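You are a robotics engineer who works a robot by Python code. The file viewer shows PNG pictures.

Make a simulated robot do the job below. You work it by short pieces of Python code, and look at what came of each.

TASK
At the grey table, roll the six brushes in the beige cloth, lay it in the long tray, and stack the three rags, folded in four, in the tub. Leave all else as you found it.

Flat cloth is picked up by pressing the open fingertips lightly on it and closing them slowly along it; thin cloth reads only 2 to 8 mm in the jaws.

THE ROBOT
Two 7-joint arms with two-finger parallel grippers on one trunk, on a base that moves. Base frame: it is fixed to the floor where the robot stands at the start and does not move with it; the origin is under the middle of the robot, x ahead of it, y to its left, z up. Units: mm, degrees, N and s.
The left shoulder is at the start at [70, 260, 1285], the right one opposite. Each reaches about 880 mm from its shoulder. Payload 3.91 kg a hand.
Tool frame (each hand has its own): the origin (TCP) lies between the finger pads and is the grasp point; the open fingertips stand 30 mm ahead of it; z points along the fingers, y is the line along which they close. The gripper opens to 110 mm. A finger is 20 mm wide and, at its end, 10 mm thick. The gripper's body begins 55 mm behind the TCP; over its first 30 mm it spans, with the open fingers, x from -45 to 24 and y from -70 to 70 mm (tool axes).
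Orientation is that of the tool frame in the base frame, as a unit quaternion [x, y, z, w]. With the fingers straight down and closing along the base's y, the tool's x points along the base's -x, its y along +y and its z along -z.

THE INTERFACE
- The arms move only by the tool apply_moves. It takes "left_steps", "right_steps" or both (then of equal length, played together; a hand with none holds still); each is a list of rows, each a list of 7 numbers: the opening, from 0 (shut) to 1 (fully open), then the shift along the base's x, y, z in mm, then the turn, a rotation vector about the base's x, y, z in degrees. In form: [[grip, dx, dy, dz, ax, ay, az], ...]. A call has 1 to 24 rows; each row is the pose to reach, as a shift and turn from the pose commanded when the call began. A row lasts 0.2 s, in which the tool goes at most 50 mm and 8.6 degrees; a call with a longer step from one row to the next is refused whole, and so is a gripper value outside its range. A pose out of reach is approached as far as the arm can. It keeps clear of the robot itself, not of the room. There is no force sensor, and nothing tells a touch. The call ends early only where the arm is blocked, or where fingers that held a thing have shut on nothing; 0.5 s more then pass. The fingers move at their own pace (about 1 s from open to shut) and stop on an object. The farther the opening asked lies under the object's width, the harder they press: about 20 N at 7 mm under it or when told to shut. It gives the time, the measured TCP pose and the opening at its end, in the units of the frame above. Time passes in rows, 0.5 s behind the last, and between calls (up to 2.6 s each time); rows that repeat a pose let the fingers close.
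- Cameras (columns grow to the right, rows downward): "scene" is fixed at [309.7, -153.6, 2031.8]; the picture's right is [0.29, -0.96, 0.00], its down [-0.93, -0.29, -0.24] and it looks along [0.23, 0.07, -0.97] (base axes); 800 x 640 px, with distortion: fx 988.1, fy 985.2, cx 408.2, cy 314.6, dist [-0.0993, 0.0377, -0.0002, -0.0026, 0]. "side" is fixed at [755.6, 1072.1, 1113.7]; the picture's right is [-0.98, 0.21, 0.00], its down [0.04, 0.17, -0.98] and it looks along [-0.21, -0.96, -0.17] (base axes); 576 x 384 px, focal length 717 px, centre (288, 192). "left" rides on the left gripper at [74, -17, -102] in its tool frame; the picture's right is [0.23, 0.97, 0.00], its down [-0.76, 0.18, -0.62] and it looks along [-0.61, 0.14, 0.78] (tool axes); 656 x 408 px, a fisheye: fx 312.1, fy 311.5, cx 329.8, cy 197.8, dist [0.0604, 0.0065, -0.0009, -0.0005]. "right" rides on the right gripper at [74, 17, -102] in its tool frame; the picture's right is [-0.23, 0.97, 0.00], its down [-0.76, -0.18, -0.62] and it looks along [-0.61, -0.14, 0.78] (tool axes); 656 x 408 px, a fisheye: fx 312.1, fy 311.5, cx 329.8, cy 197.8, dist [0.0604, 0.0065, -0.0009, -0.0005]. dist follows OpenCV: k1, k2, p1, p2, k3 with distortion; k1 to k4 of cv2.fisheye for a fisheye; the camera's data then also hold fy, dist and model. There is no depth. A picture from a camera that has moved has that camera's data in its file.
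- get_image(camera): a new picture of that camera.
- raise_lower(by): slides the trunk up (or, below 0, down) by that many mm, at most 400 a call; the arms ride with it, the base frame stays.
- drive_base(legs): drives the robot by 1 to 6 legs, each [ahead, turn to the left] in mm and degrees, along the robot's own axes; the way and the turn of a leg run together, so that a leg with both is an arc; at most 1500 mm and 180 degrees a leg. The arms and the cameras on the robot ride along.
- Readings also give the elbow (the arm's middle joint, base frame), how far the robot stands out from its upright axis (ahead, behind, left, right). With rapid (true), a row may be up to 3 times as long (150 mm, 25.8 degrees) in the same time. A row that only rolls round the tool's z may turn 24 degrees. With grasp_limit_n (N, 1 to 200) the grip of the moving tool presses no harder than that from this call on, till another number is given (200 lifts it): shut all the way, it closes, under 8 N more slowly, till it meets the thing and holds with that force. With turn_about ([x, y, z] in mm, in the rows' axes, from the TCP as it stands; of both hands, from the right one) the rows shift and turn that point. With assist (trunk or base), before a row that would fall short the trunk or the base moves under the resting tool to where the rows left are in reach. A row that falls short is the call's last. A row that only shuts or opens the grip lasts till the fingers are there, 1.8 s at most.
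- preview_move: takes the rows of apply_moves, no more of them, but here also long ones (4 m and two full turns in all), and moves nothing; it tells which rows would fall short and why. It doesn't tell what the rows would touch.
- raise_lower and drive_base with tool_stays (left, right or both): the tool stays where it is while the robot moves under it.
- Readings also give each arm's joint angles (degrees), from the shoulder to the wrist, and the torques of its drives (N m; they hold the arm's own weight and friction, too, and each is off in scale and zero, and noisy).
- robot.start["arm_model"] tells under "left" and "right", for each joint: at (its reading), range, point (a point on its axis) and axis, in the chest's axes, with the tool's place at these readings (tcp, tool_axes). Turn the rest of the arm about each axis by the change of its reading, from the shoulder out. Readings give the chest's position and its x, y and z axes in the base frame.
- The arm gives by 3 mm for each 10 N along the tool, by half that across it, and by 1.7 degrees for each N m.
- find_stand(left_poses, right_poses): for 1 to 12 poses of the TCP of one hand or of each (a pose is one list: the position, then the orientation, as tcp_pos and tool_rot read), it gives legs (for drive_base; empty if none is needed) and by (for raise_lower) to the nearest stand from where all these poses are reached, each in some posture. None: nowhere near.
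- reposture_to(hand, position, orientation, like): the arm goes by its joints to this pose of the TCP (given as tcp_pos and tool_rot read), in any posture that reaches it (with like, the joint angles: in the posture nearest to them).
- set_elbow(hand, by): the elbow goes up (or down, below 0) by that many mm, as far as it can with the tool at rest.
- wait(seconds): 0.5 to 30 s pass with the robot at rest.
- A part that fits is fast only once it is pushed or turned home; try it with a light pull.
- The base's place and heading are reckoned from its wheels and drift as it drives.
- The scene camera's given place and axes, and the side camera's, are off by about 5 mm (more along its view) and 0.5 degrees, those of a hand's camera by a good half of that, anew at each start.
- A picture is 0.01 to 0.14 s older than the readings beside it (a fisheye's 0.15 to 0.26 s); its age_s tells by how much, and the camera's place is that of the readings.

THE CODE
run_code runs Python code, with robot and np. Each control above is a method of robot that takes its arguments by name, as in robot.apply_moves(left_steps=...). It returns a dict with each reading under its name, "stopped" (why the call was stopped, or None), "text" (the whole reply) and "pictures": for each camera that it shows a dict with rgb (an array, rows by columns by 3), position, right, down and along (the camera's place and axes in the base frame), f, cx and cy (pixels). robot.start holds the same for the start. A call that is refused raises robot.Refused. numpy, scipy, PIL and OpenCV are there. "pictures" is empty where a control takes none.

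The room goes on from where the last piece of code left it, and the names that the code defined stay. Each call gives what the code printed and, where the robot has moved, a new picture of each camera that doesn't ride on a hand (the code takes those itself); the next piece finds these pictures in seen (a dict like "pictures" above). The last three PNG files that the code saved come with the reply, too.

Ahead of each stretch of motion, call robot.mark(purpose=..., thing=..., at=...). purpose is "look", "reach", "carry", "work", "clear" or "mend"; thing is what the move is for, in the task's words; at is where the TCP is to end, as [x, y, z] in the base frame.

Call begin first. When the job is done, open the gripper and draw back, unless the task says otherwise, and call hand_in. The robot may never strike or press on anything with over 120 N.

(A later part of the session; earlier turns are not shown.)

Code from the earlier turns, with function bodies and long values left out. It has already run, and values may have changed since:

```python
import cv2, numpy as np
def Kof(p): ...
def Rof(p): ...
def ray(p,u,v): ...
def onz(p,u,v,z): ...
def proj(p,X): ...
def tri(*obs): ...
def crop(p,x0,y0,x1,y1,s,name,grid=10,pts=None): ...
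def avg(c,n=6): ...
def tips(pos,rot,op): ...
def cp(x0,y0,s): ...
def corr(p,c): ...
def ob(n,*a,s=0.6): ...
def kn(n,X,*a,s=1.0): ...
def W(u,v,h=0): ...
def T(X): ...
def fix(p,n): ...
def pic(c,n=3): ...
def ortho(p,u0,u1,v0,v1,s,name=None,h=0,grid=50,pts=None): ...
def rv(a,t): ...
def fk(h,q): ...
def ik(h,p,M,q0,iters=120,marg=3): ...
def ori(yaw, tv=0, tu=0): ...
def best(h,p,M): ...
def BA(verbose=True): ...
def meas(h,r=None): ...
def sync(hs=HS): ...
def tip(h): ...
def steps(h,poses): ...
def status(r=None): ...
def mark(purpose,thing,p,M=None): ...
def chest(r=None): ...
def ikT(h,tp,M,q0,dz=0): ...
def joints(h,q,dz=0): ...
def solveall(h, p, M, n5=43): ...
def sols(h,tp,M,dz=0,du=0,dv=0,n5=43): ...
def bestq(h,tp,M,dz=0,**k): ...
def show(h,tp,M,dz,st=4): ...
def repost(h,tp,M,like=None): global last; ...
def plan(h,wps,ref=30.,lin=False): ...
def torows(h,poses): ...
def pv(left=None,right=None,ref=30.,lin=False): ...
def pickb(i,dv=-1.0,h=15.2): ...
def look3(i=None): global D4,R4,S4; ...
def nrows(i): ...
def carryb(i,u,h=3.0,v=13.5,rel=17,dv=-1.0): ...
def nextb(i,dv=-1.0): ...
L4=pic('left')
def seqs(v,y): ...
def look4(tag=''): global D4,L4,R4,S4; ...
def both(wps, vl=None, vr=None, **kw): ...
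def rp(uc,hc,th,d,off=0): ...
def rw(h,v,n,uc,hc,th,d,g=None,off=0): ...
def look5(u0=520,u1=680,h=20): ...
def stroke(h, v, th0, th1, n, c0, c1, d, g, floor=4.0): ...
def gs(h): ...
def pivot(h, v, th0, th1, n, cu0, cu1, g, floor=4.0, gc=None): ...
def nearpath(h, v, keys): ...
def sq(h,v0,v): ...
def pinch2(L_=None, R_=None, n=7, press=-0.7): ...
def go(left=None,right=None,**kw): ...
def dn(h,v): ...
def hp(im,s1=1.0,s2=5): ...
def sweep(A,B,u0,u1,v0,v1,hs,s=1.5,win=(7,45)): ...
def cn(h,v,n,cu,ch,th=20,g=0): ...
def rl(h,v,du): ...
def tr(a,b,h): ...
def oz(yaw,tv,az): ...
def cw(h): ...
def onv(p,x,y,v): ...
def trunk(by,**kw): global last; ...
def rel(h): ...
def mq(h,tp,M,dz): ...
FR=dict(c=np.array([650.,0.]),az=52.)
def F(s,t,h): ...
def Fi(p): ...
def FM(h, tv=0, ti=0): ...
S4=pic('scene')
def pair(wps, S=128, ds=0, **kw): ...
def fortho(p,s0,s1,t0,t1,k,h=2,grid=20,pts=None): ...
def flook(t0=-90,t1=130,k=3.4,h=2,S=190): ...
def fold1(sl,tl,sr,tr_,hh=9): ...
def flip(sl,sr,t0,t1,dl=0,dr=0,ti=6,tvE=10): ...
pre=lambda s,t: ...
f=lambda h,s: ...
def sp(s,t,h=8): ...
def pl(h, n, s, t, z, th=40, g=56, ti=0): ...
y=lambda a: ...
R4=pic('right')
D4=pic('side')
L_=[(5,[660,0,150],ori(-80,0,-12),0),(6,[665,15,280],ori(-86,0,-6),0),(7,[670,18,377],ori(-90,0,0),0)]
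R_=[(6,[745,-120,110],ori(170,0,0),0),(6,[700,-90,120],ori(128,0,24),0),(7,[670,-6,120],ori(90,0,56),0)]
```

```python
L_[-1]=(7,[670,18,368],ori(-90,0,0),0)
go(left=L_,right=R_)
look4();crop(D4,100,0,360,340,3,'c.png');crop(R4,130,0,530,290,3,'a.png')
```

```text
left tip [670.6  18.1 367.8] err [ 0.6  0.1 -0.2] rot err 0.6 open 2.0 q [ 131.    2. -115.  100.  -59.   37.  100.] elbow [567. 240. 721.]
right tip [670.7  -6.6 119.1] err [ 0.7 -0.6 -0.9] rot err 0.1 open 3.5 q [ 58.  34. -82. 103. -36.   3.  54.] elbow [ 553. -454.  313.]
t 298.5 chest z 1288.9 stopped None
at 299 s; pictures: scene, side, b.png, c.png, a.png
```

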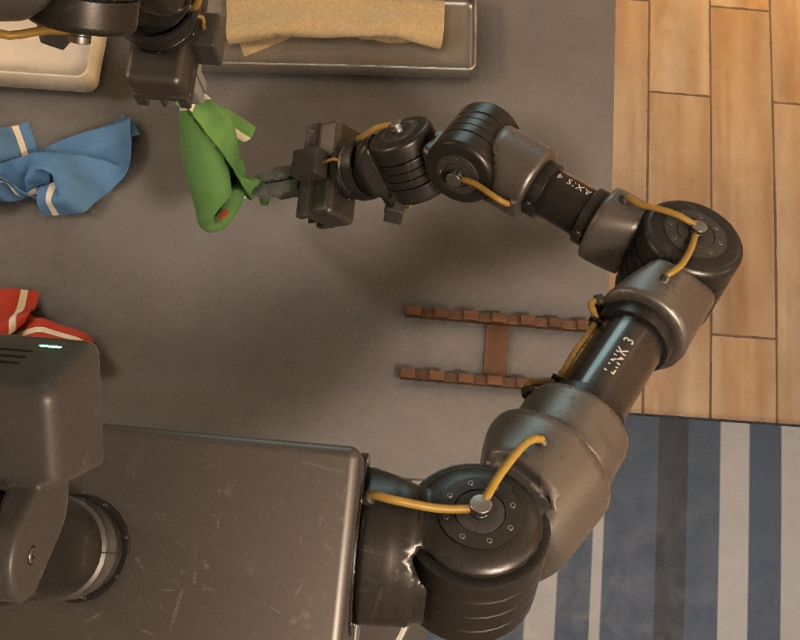

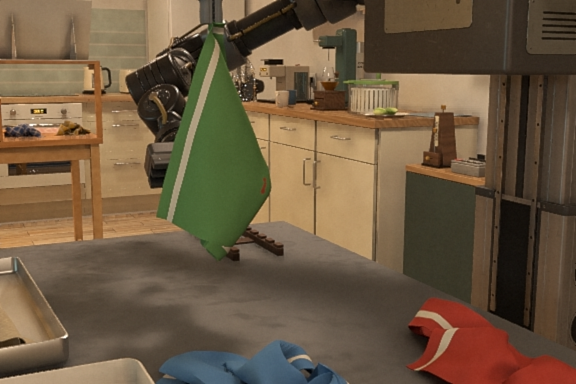

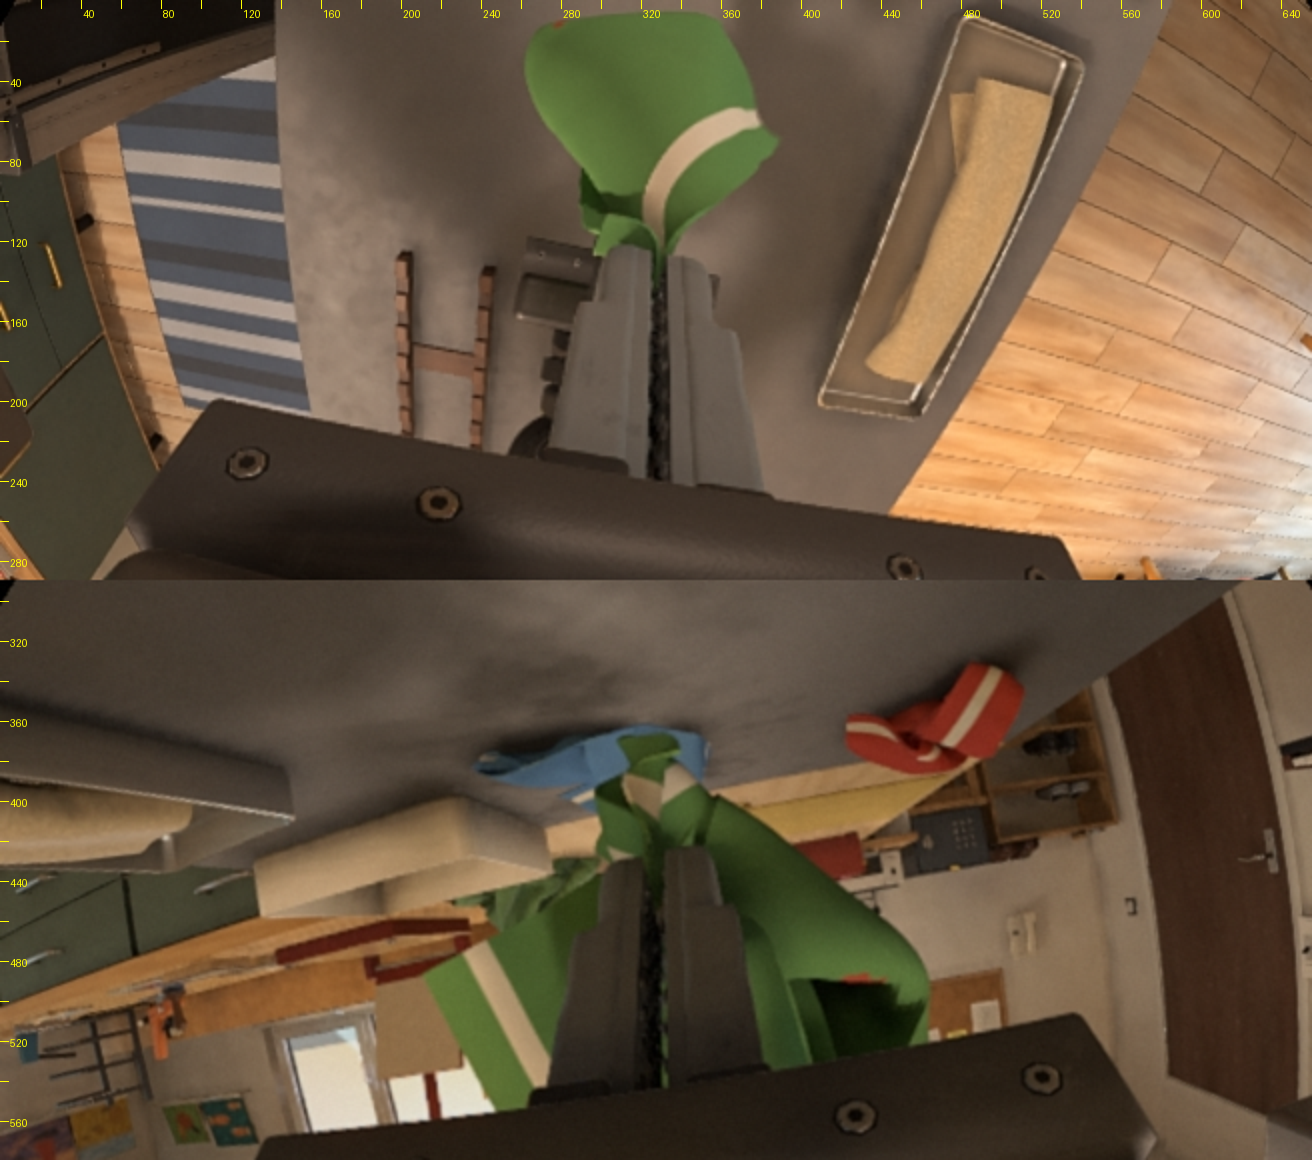

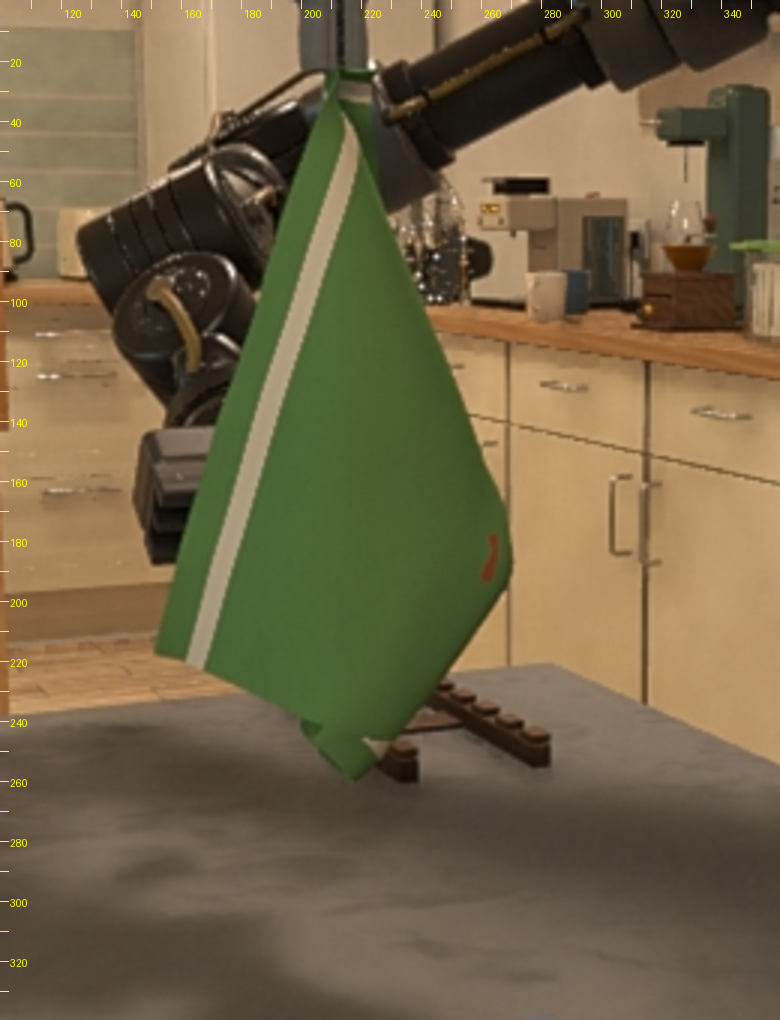

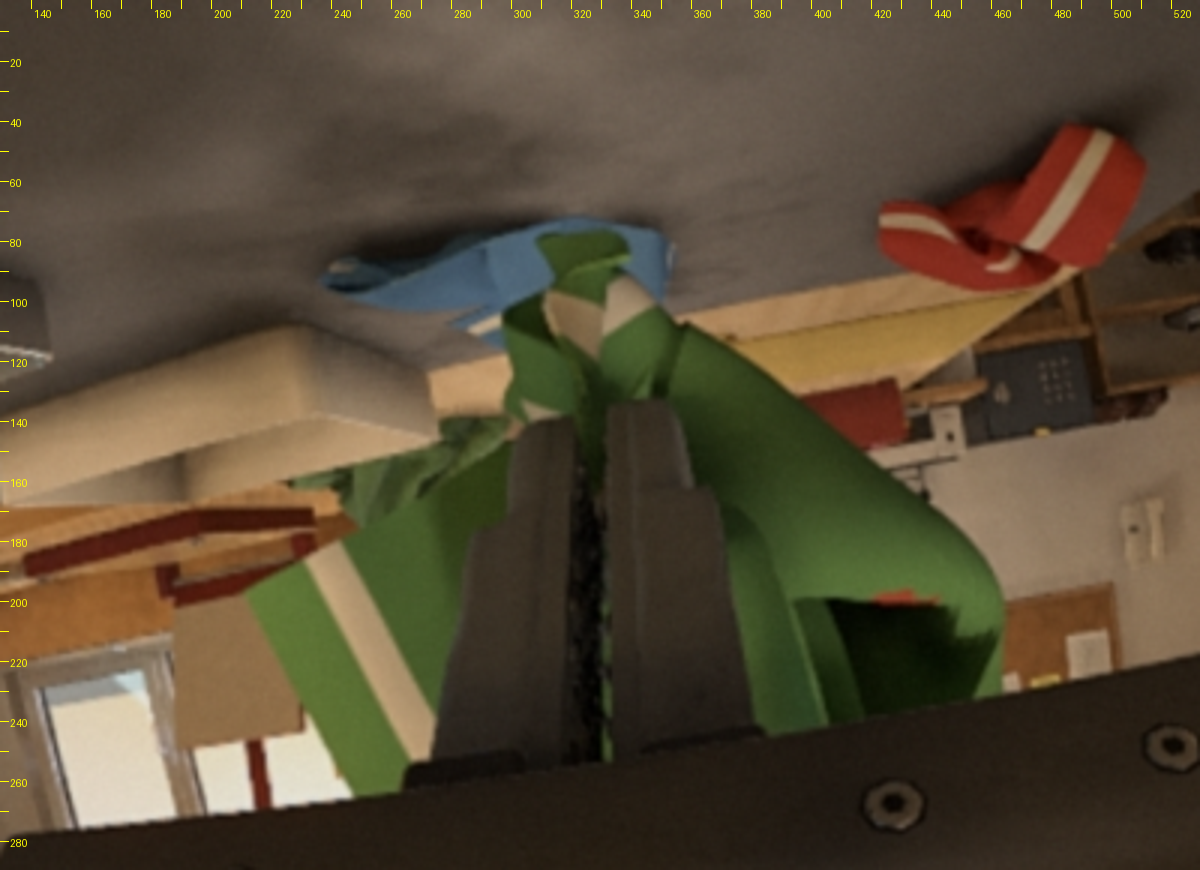

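```python
gs('right')
go(right=[(2,None,None,32),(2,)])
look4();look4();crop(D4,100,0,360,340,3,'c.png');crop(R4,130,0,530,290,3,'a.png')
```

```text
left tip [671.   17.9 367.9] err [ 1.  -0.1 -0.1] rot err 0.6 open 2.0 q [ 131.    2. -115.  100.  -59.   37.  100.] elbow [567. 239. 721.]
right tip [670.8  -6.7 119.1] err [ 0.8 -0.7 -0.9] rot err 0.1 open 31.6 q [ 58.  34. -82. 103. -36.   3.  54.] elbow [ 553. -454.  314.]
t 302.8 chest z 1288.9 stopped None
at 304 s; pictures: scene, side, b.png, c.png, a.png
```

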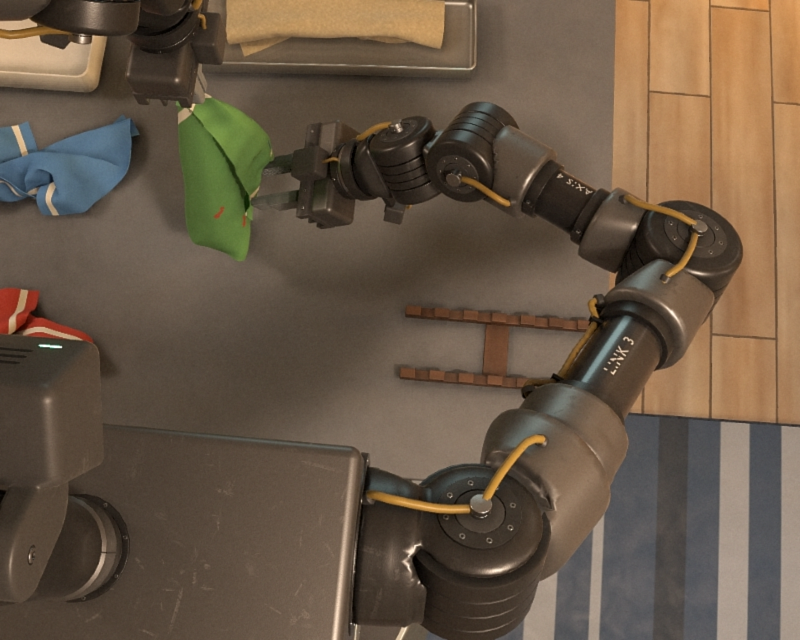

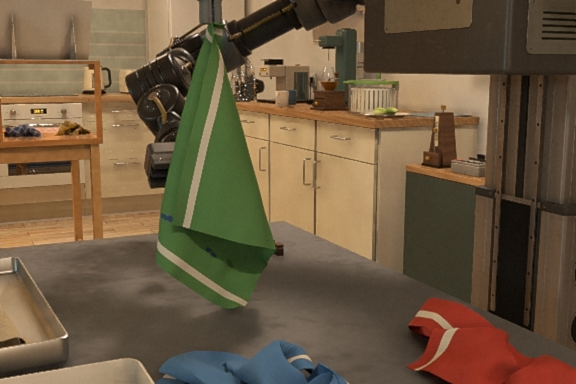

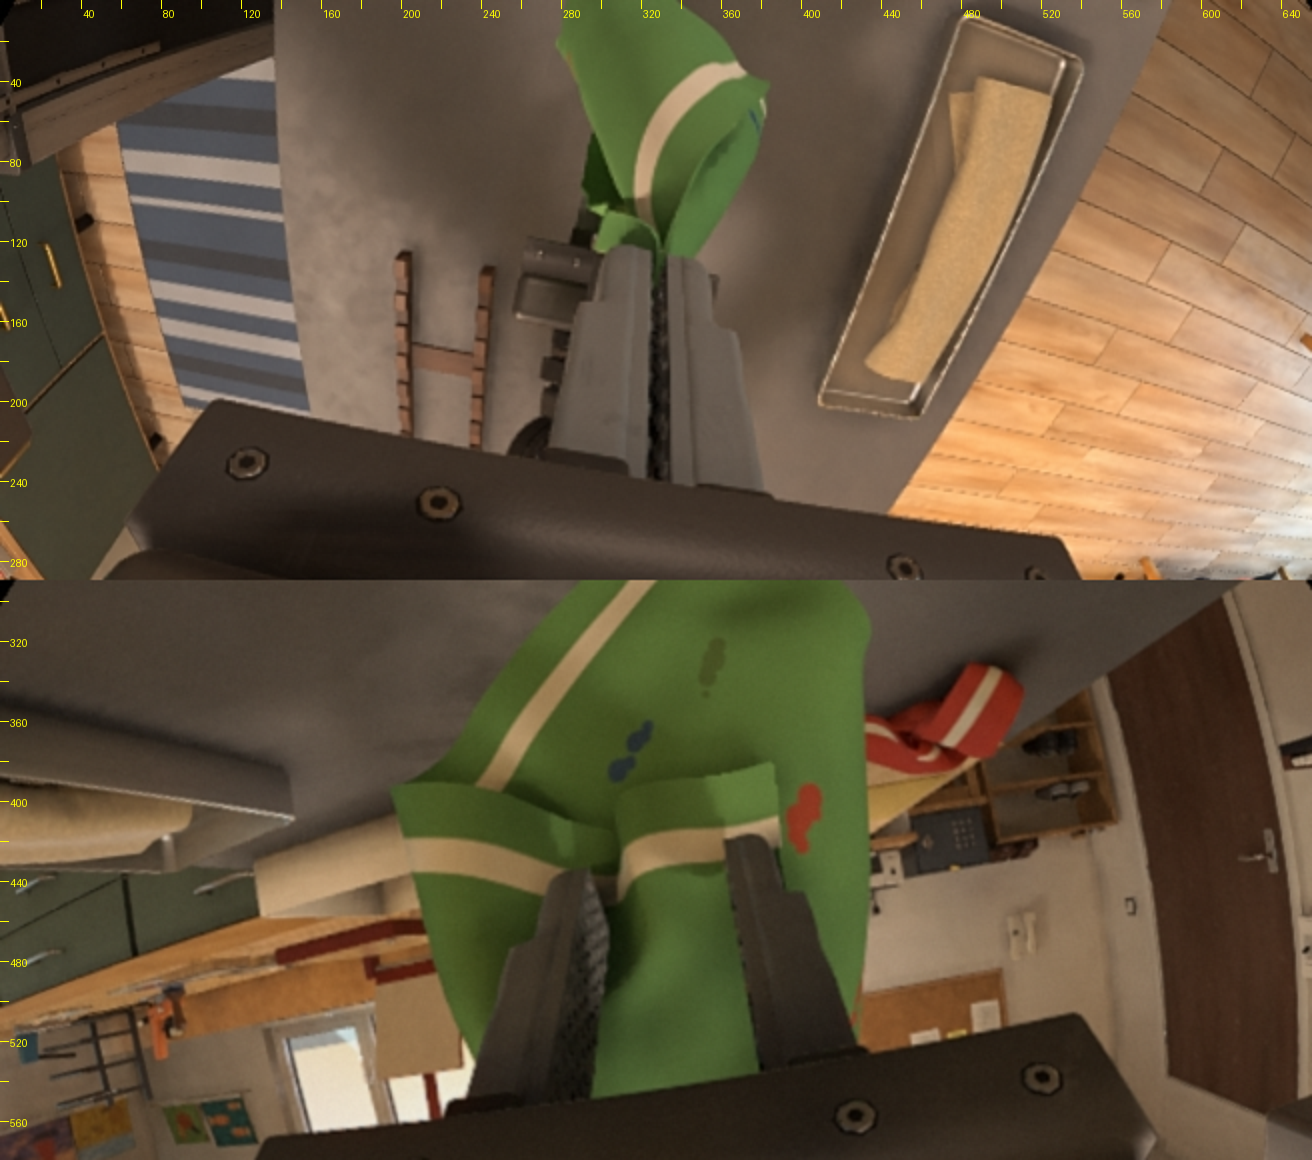

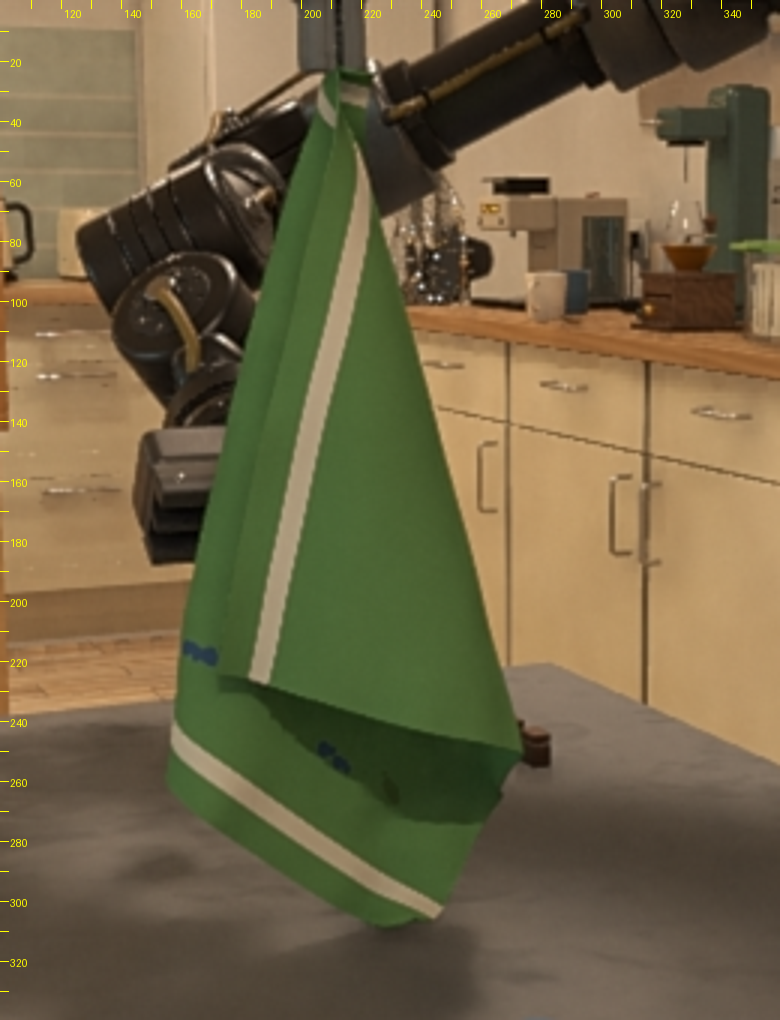

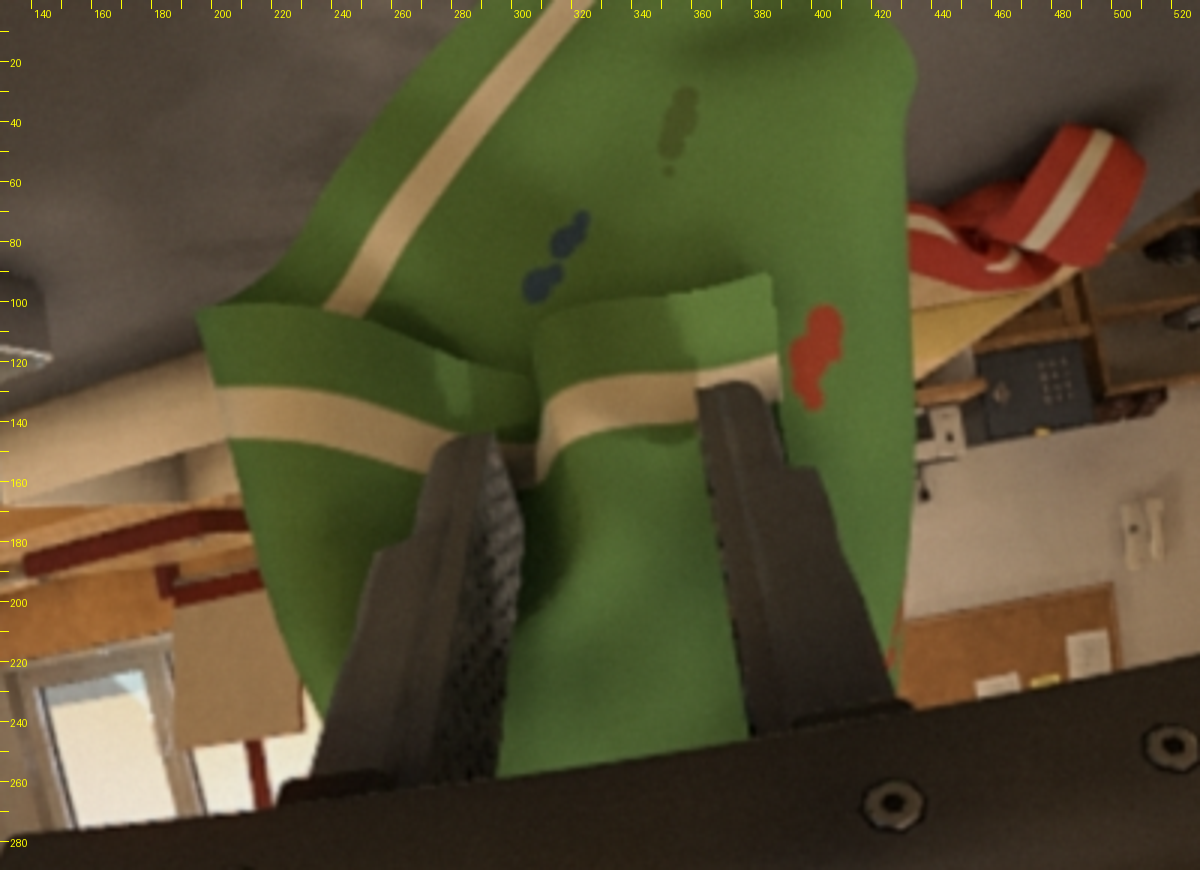

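```python
crop(S4,200,110,320,270,7,'c.png')
p,M=meas('right');print(p+30*M[:,2],M.round(2))
for nm,px in(('corner',(386,91)),('ridge',(307,152)),('ridge edge',(306,105)),('fold',(196,104))):
    o,d=ray(R4,*px);print(nm,[ (T(o+d*k)).round(0).tolist() for k in(130,145,160,175)])
crop(S4,200,110,320,270,7,'c.png',pts=[proj(S4,[ray(R4,*px)[0]+ray(R4,*px)[1]*k])[0] for px in((386,91),(306,105),(196,104)) for k in(130,145,160,175)])
crop(L4,240,40,400,160,7,'a.png')
```

```text
[670.8  -6.7 119.1] [[-0.  -1.  -0. ]
 [-0.6  0.   0.8]
 [-0.8  0.  -0.6]]
corner [[641.0, -34.0, 101.0], [639.0, -19.0, 97.0], [638.0, -5.0, 94.0], [636.0, 10.0, 90.0]]
ridge [[677.0, -32.0, 119.0], [680.0, -18.0, 117.0], [683.0, -3.0, 116.0], [686.0, 12.0, 114.0]]
ridge edge [[674.0, -35.0, 100.0], [676.0, -21.0, 96.0], [678.0, -6.0, 92.0], [680.0, 8.0, 89.0]]
fold [[714.0, -51.0, 92.0], [721.0, -39.0, 87.0], [728.0, -26.0, 83.0], [735.0, -14.0, 78.0]]
at 304 s; pictures: c.png, a.png
```

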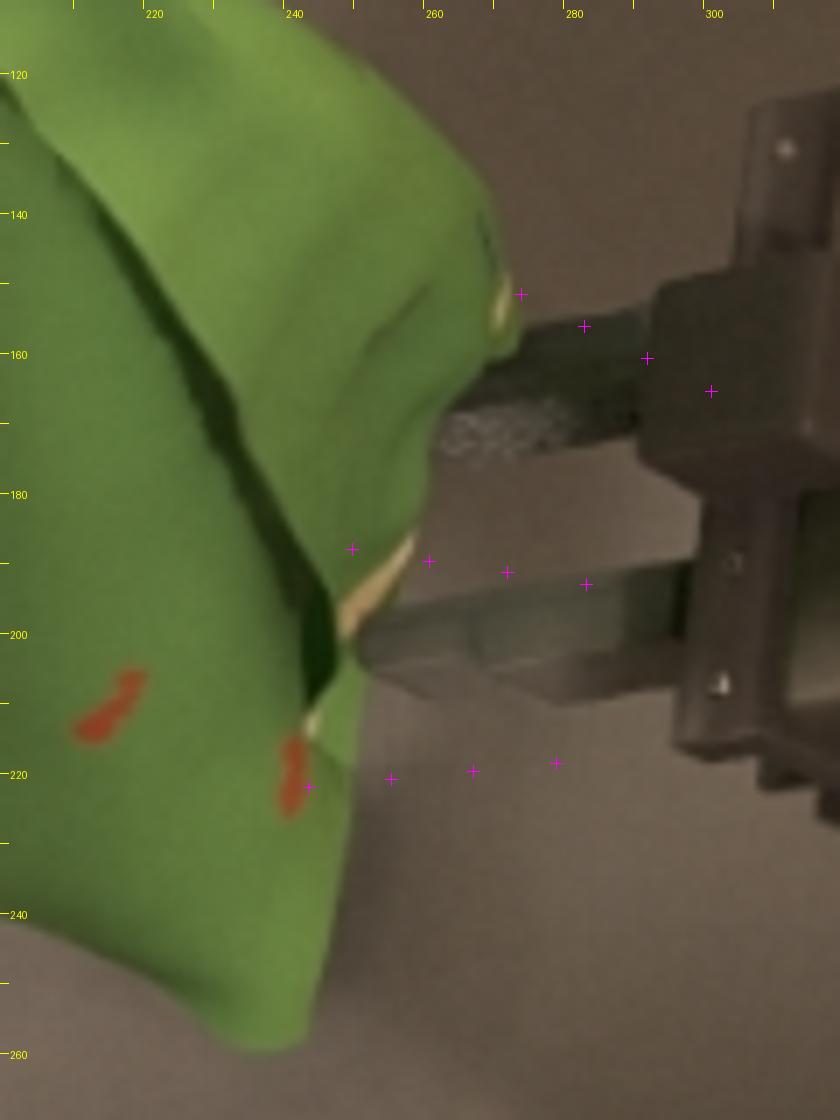

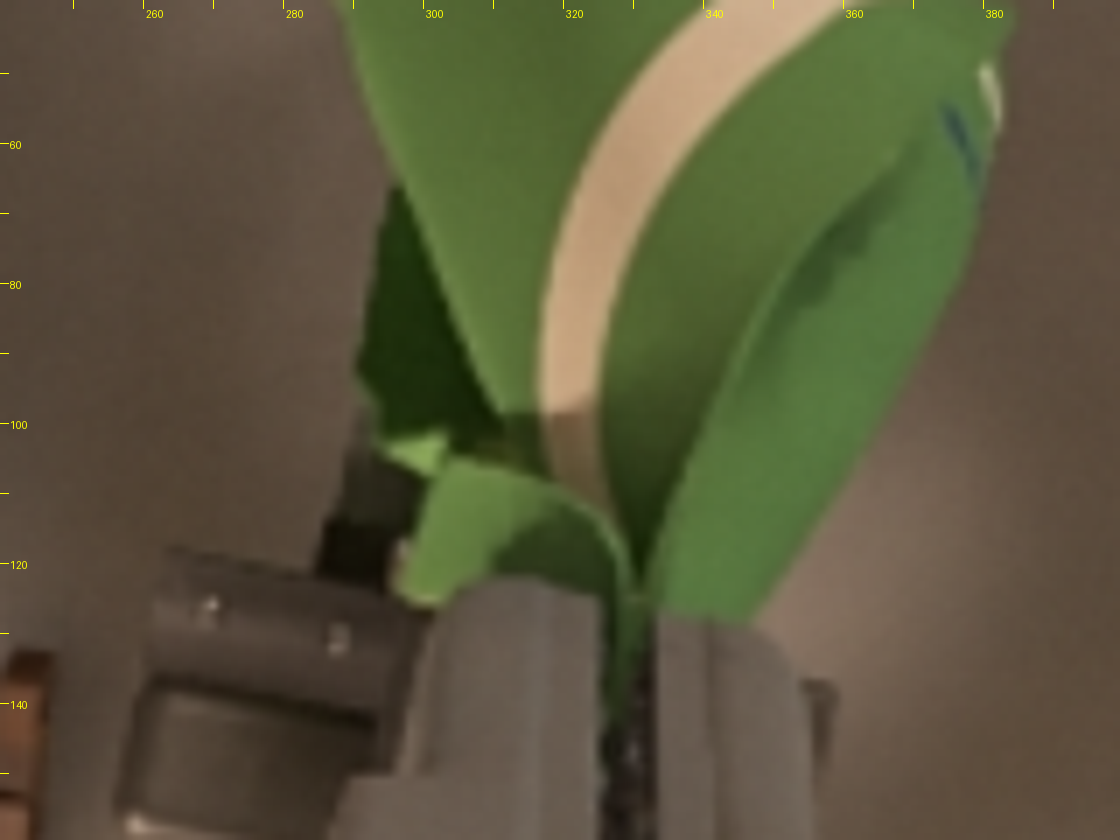

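```python
go(right=[(2,[673,1,110],None,30),(6,[676,5,107],None,0),(2,)],lin=True)
look4();crop(D4,100,0,360,340,3,'c.png');crop(R4,130,0,530,290,3,'a.png')
```

```text
left tip [671.   17.9 367.9] err [ 1.  -0.1 -0.1] rot err 0.6 open 2.0 q [ 131.    2. -115.  100.  -59.   37.  100.] elbow [567. 239. 721.]
right tip [676.6   4.  106.2] err [ 0.6 -1.  -0.8] rot err 0.3 open 2.0 q [ 57.  32. -82. 100. -36.   3.  52.] elbow [ 557. -441.  305.]
t 308.5 chest z 1288.9 stopped None
at 309 s; pictures: scene, side, b.png, c.png, a.png
```

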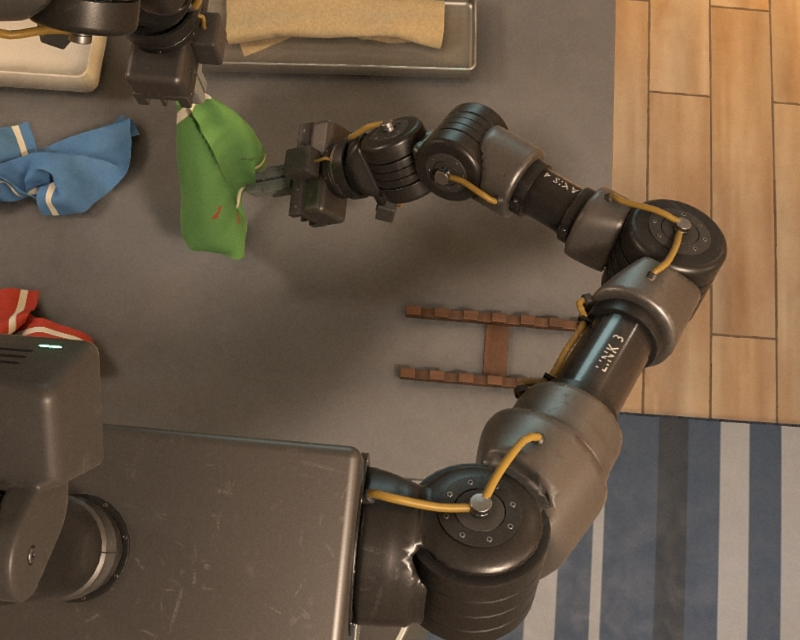

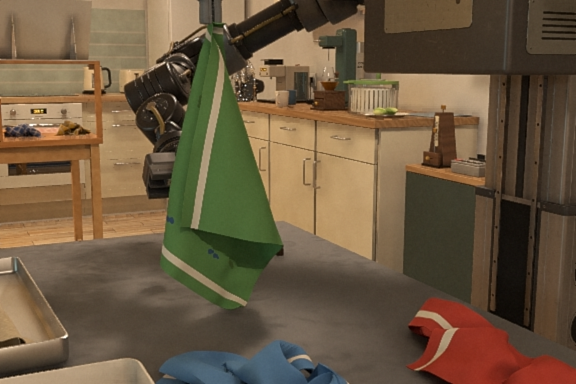

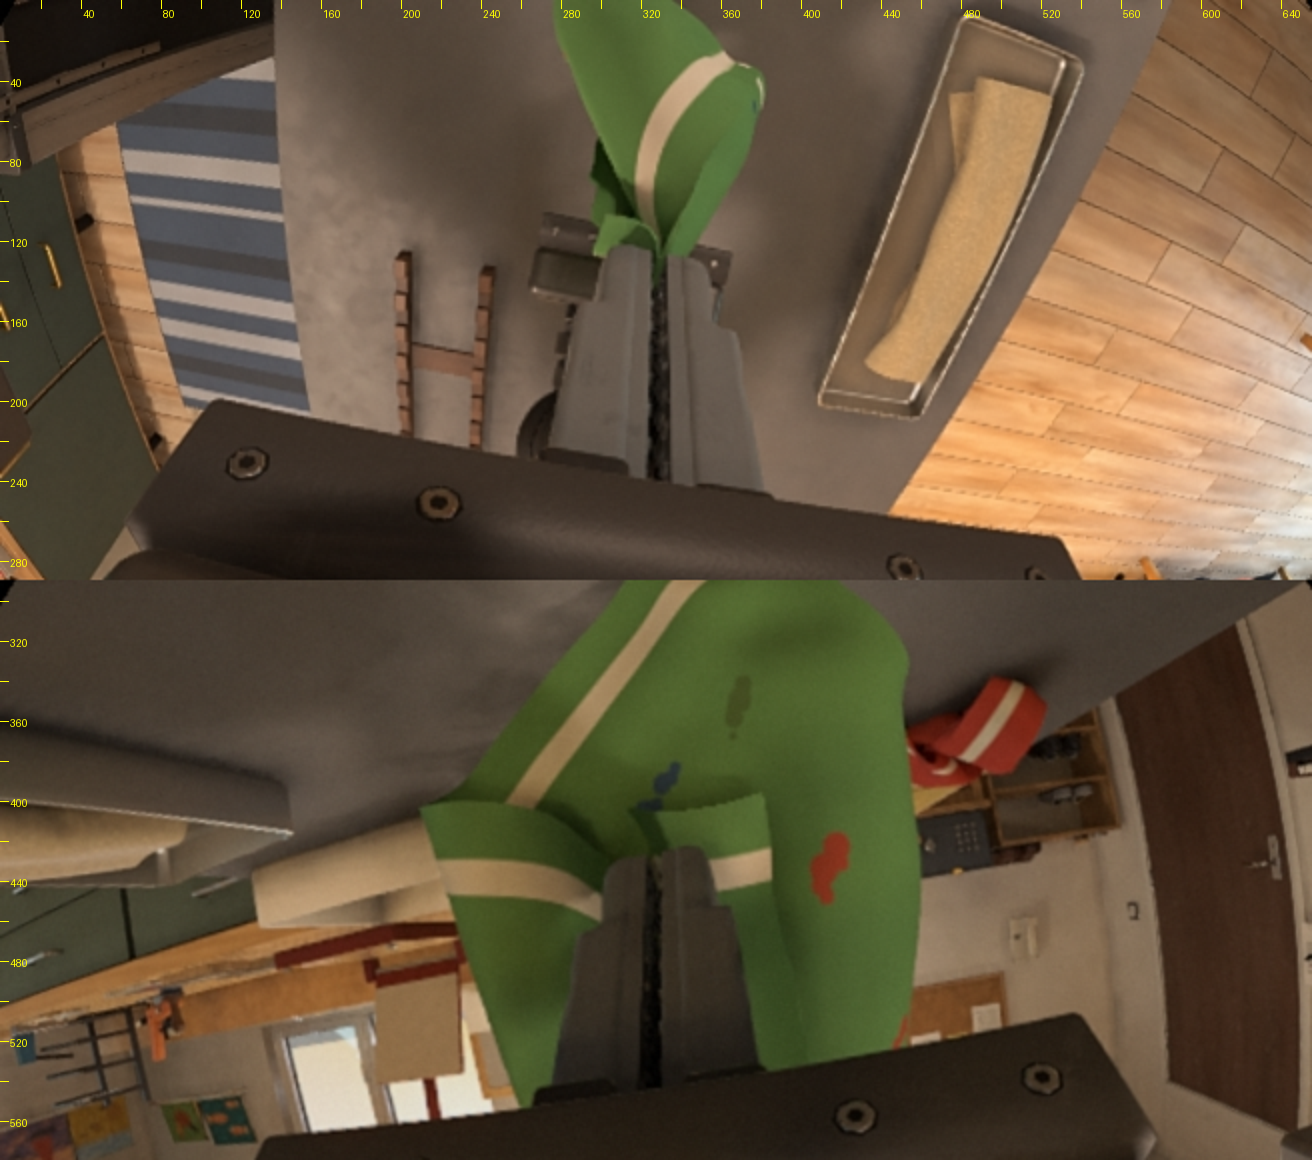

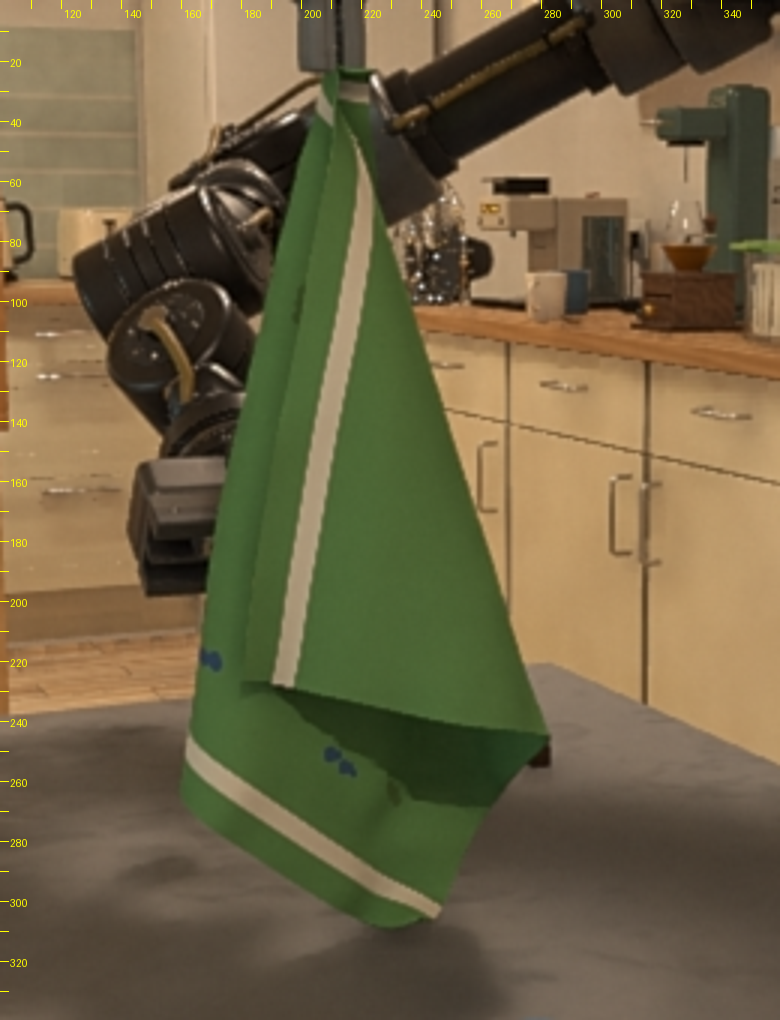

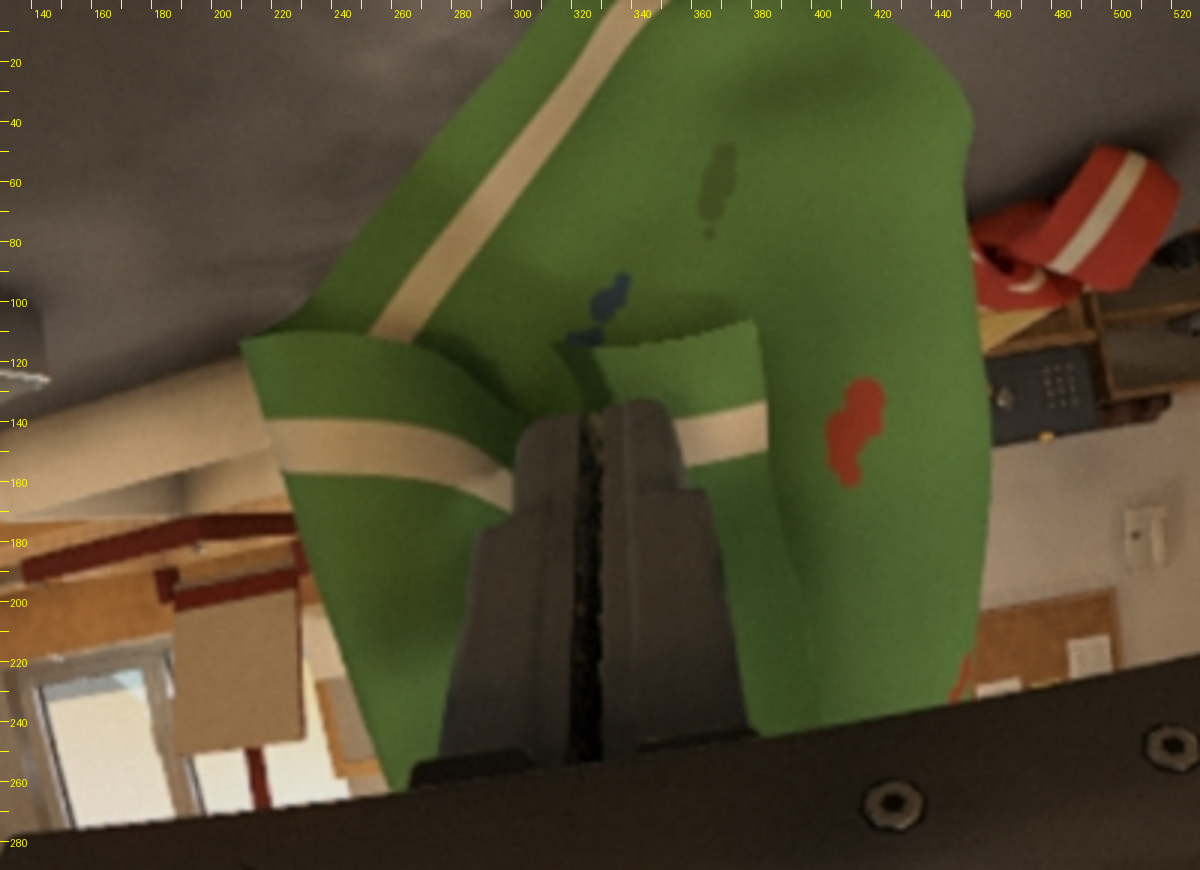

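```python
FR.update(c=np.array([700.,20.]),az=0.)
mark('work','the green rag',[630,142,305],ori(-90))
L_=[];R_=[]
for n,a,Ln,m,ti in((3,72,236,(665,12,252),44),(4,42,230,(648,16,280),25),(4,14,236,(634,20,300),9),(3,0,243,(630,20,305),0)):
    d=np.array([0,np.cos(np.radians(a)),np.sin(np.radians(a))])*Ln/2
    L_.append((n,np.array(m)+d,ori(-90),0));R_.append((n,np.array(m)-d,ori(90,0,ti),0))
L_.append((2,));R_.append((2,))
if pv(left=L_,right=R_):
    go(left=L_,right=R_)
look4();look4();crop(D4,100,0,360,340,3,'c.png');crop(S4,60,60,400,320,4,'a.png')
```

```text
left 16 rows; max step 15.1 mm 0.0 deg
right 16 rows; max step 20.9 mm 4.8 deg
every row is in reach
left tip [631.1 140.9 305.1] err [ 1.1 -0.6  0.1] rot err 0.6 open 2.0 q [ 128.   19. -120.  124.  -57.   22.  101.] elbow [570. 354. 696.]
right tip [ 630.8 -103.1  304.5] err [ 0.8 -1.6 -0.5] rot err 0.2 open 2.0 q [ 119.   15. -105.  119.  -70.   20.  104.] elbow [ 603. -334.  656.]
t 312.0 chest z 1290.1 stopped None
at 313 s; pictures: scene, side, b.png, c.png, a.png
```

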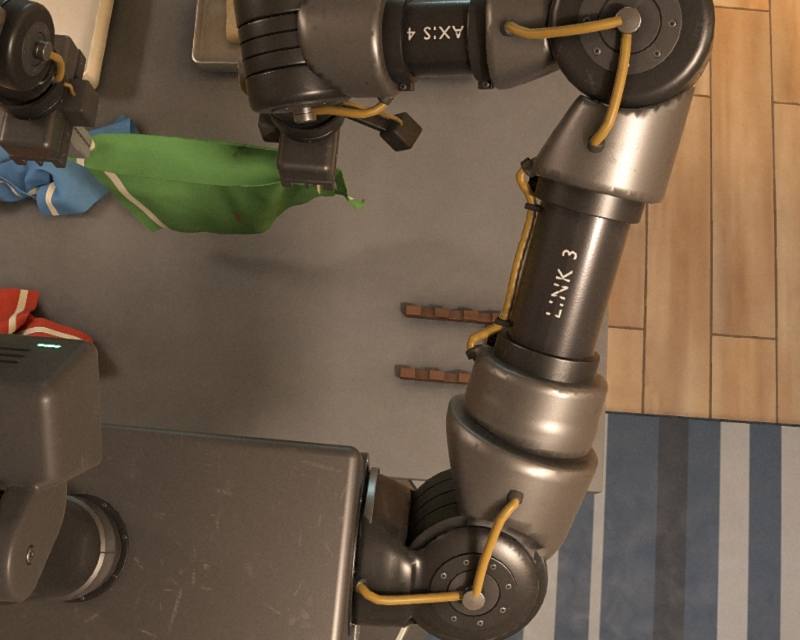

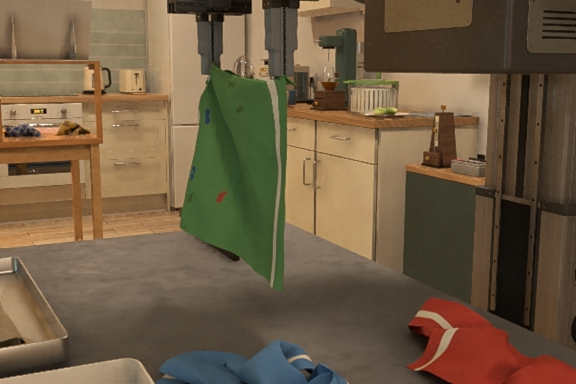

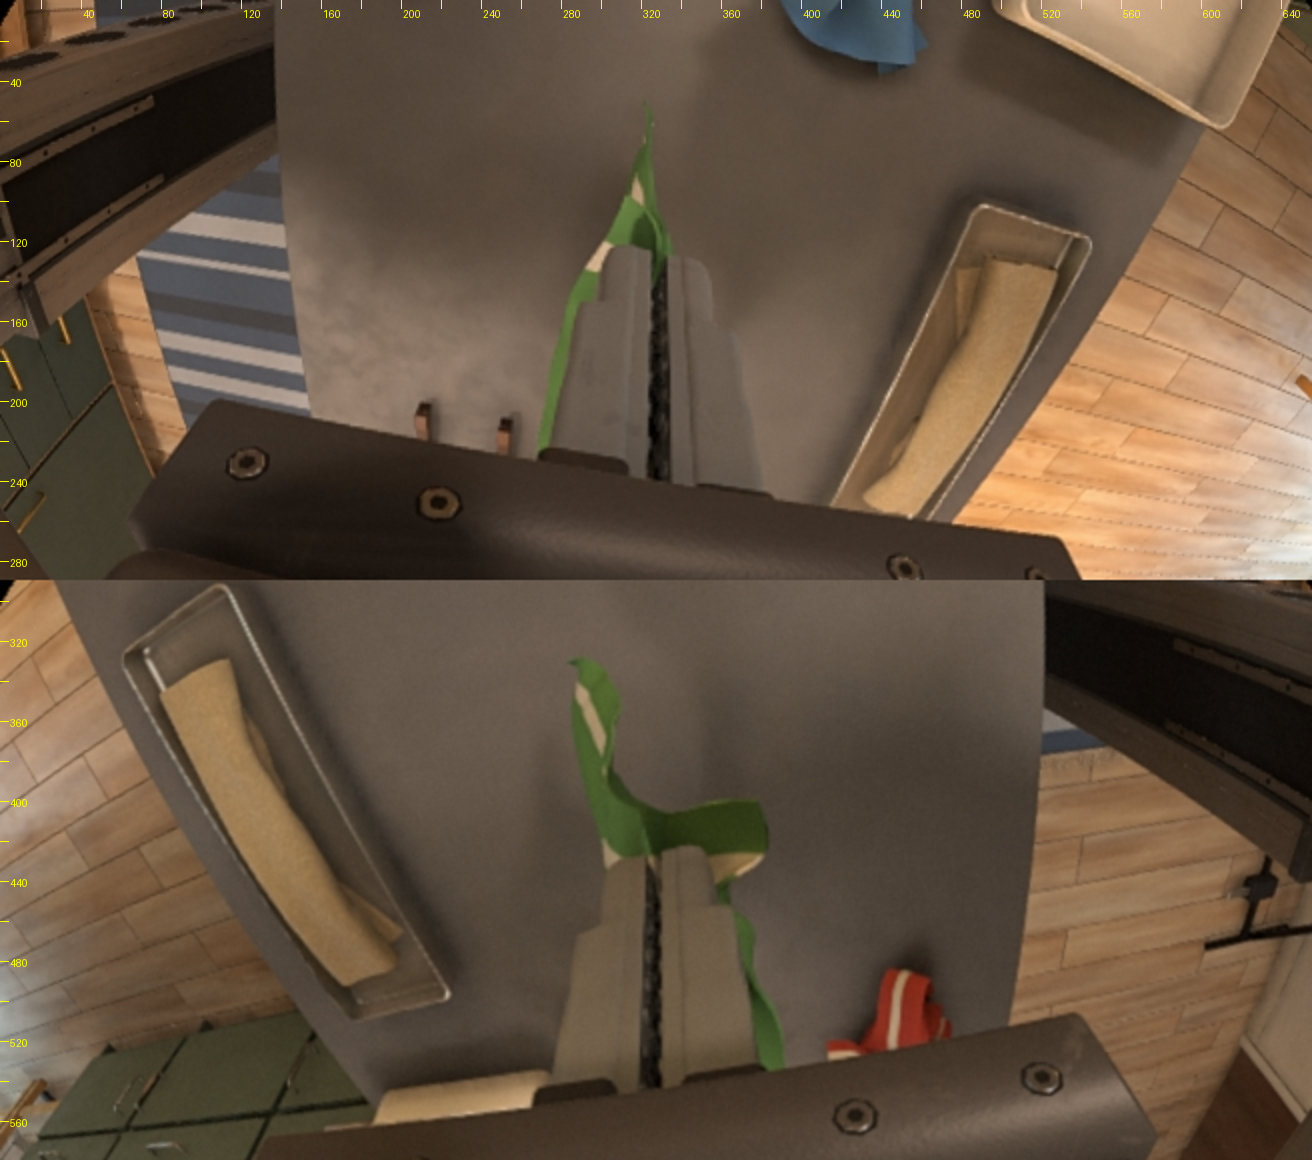

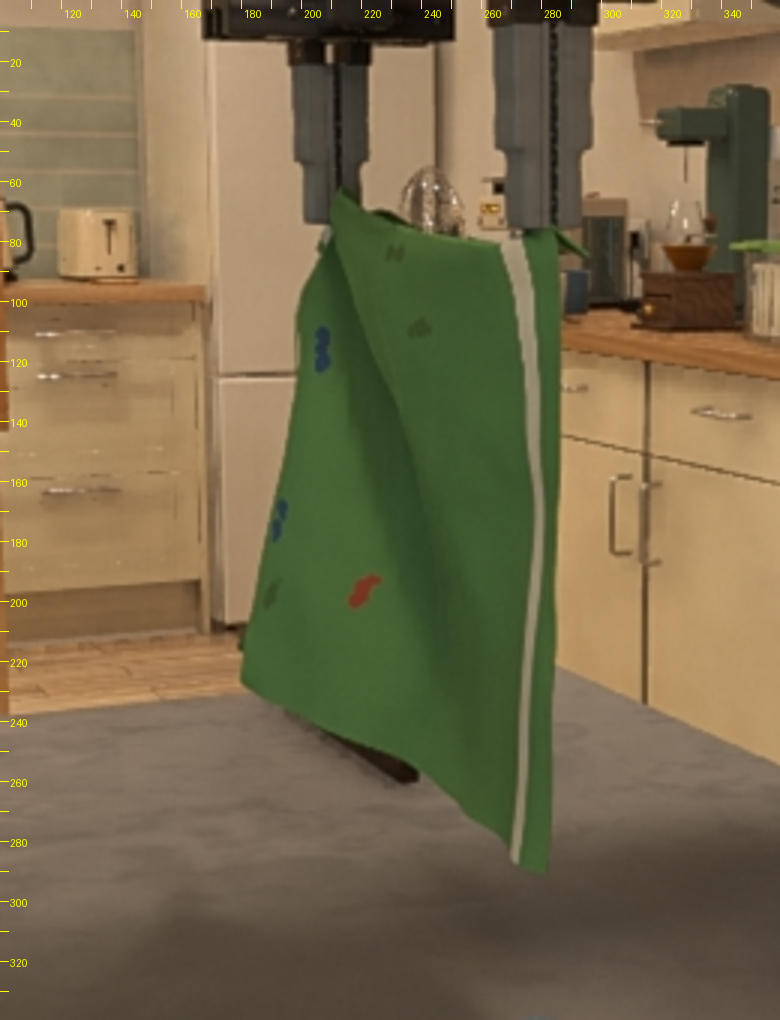

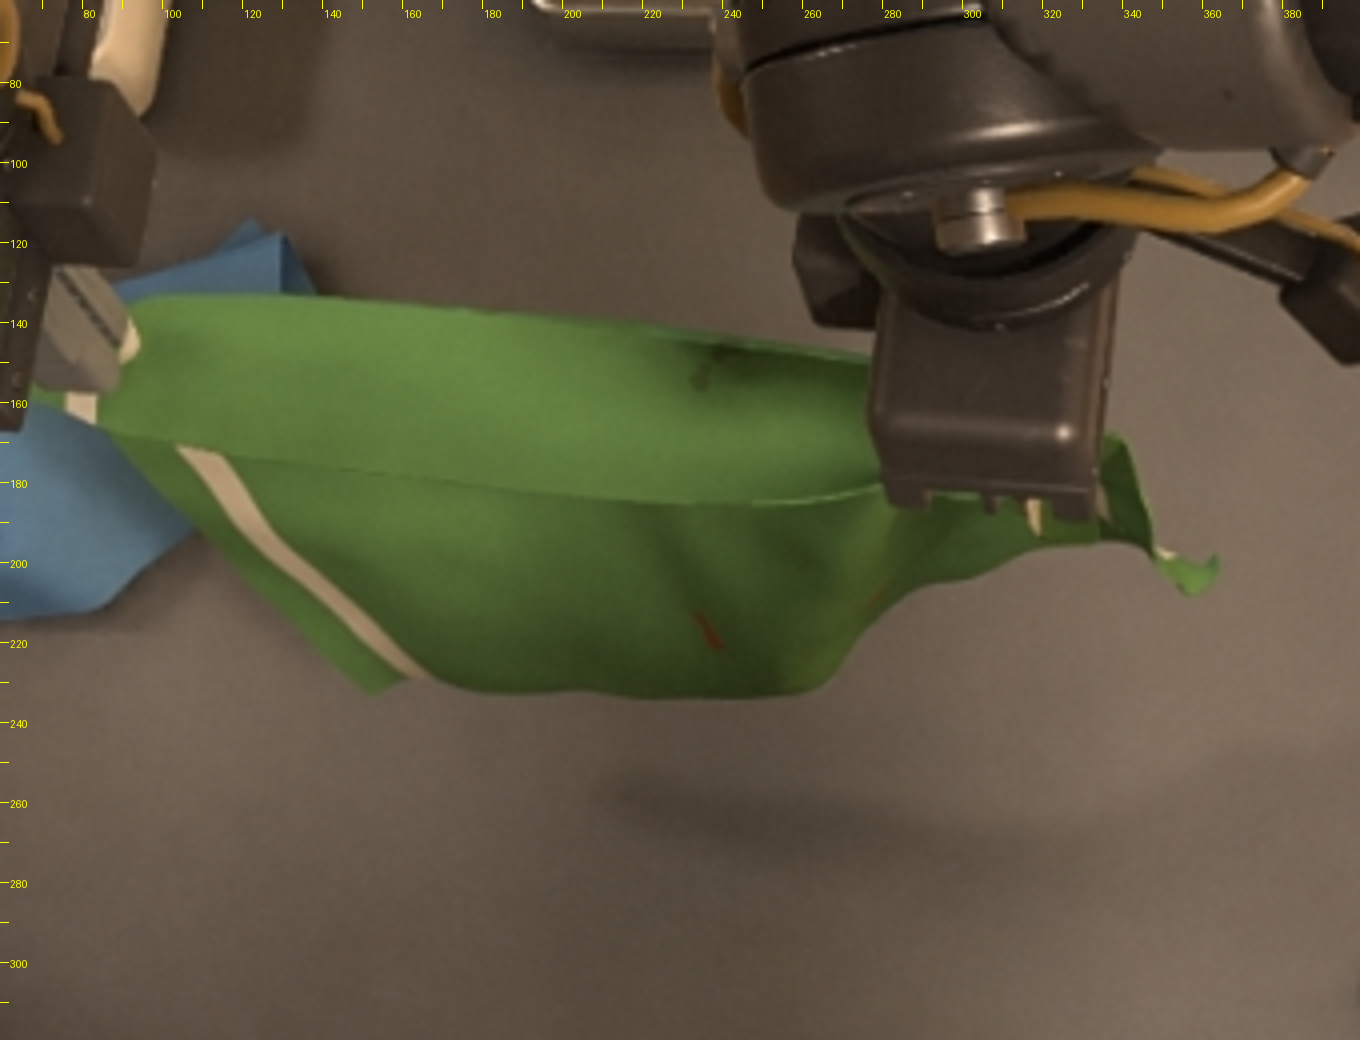

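```python
for obs in([(S4,151,233),(D4,282,291),(L4,323.5,50)],[(S4,363,199),(R4,284,41)],[(S4,358,207),(R4,295,39),(D4,180,228)]):
    X,e=tri(*obs);print(T(X).round(1),e.round(1))
crop(R4,250,20,400,160,7,'a.png')
```

```text
[626.  130.7  49.5] [1.3 0.9 0.8]
[ 671.6 -132.   105.8] [0.5 0.5]
[ 670.  -126.7   77.3] [2.6 6.2 5.4]
at 313 s; pictures: a.png
```

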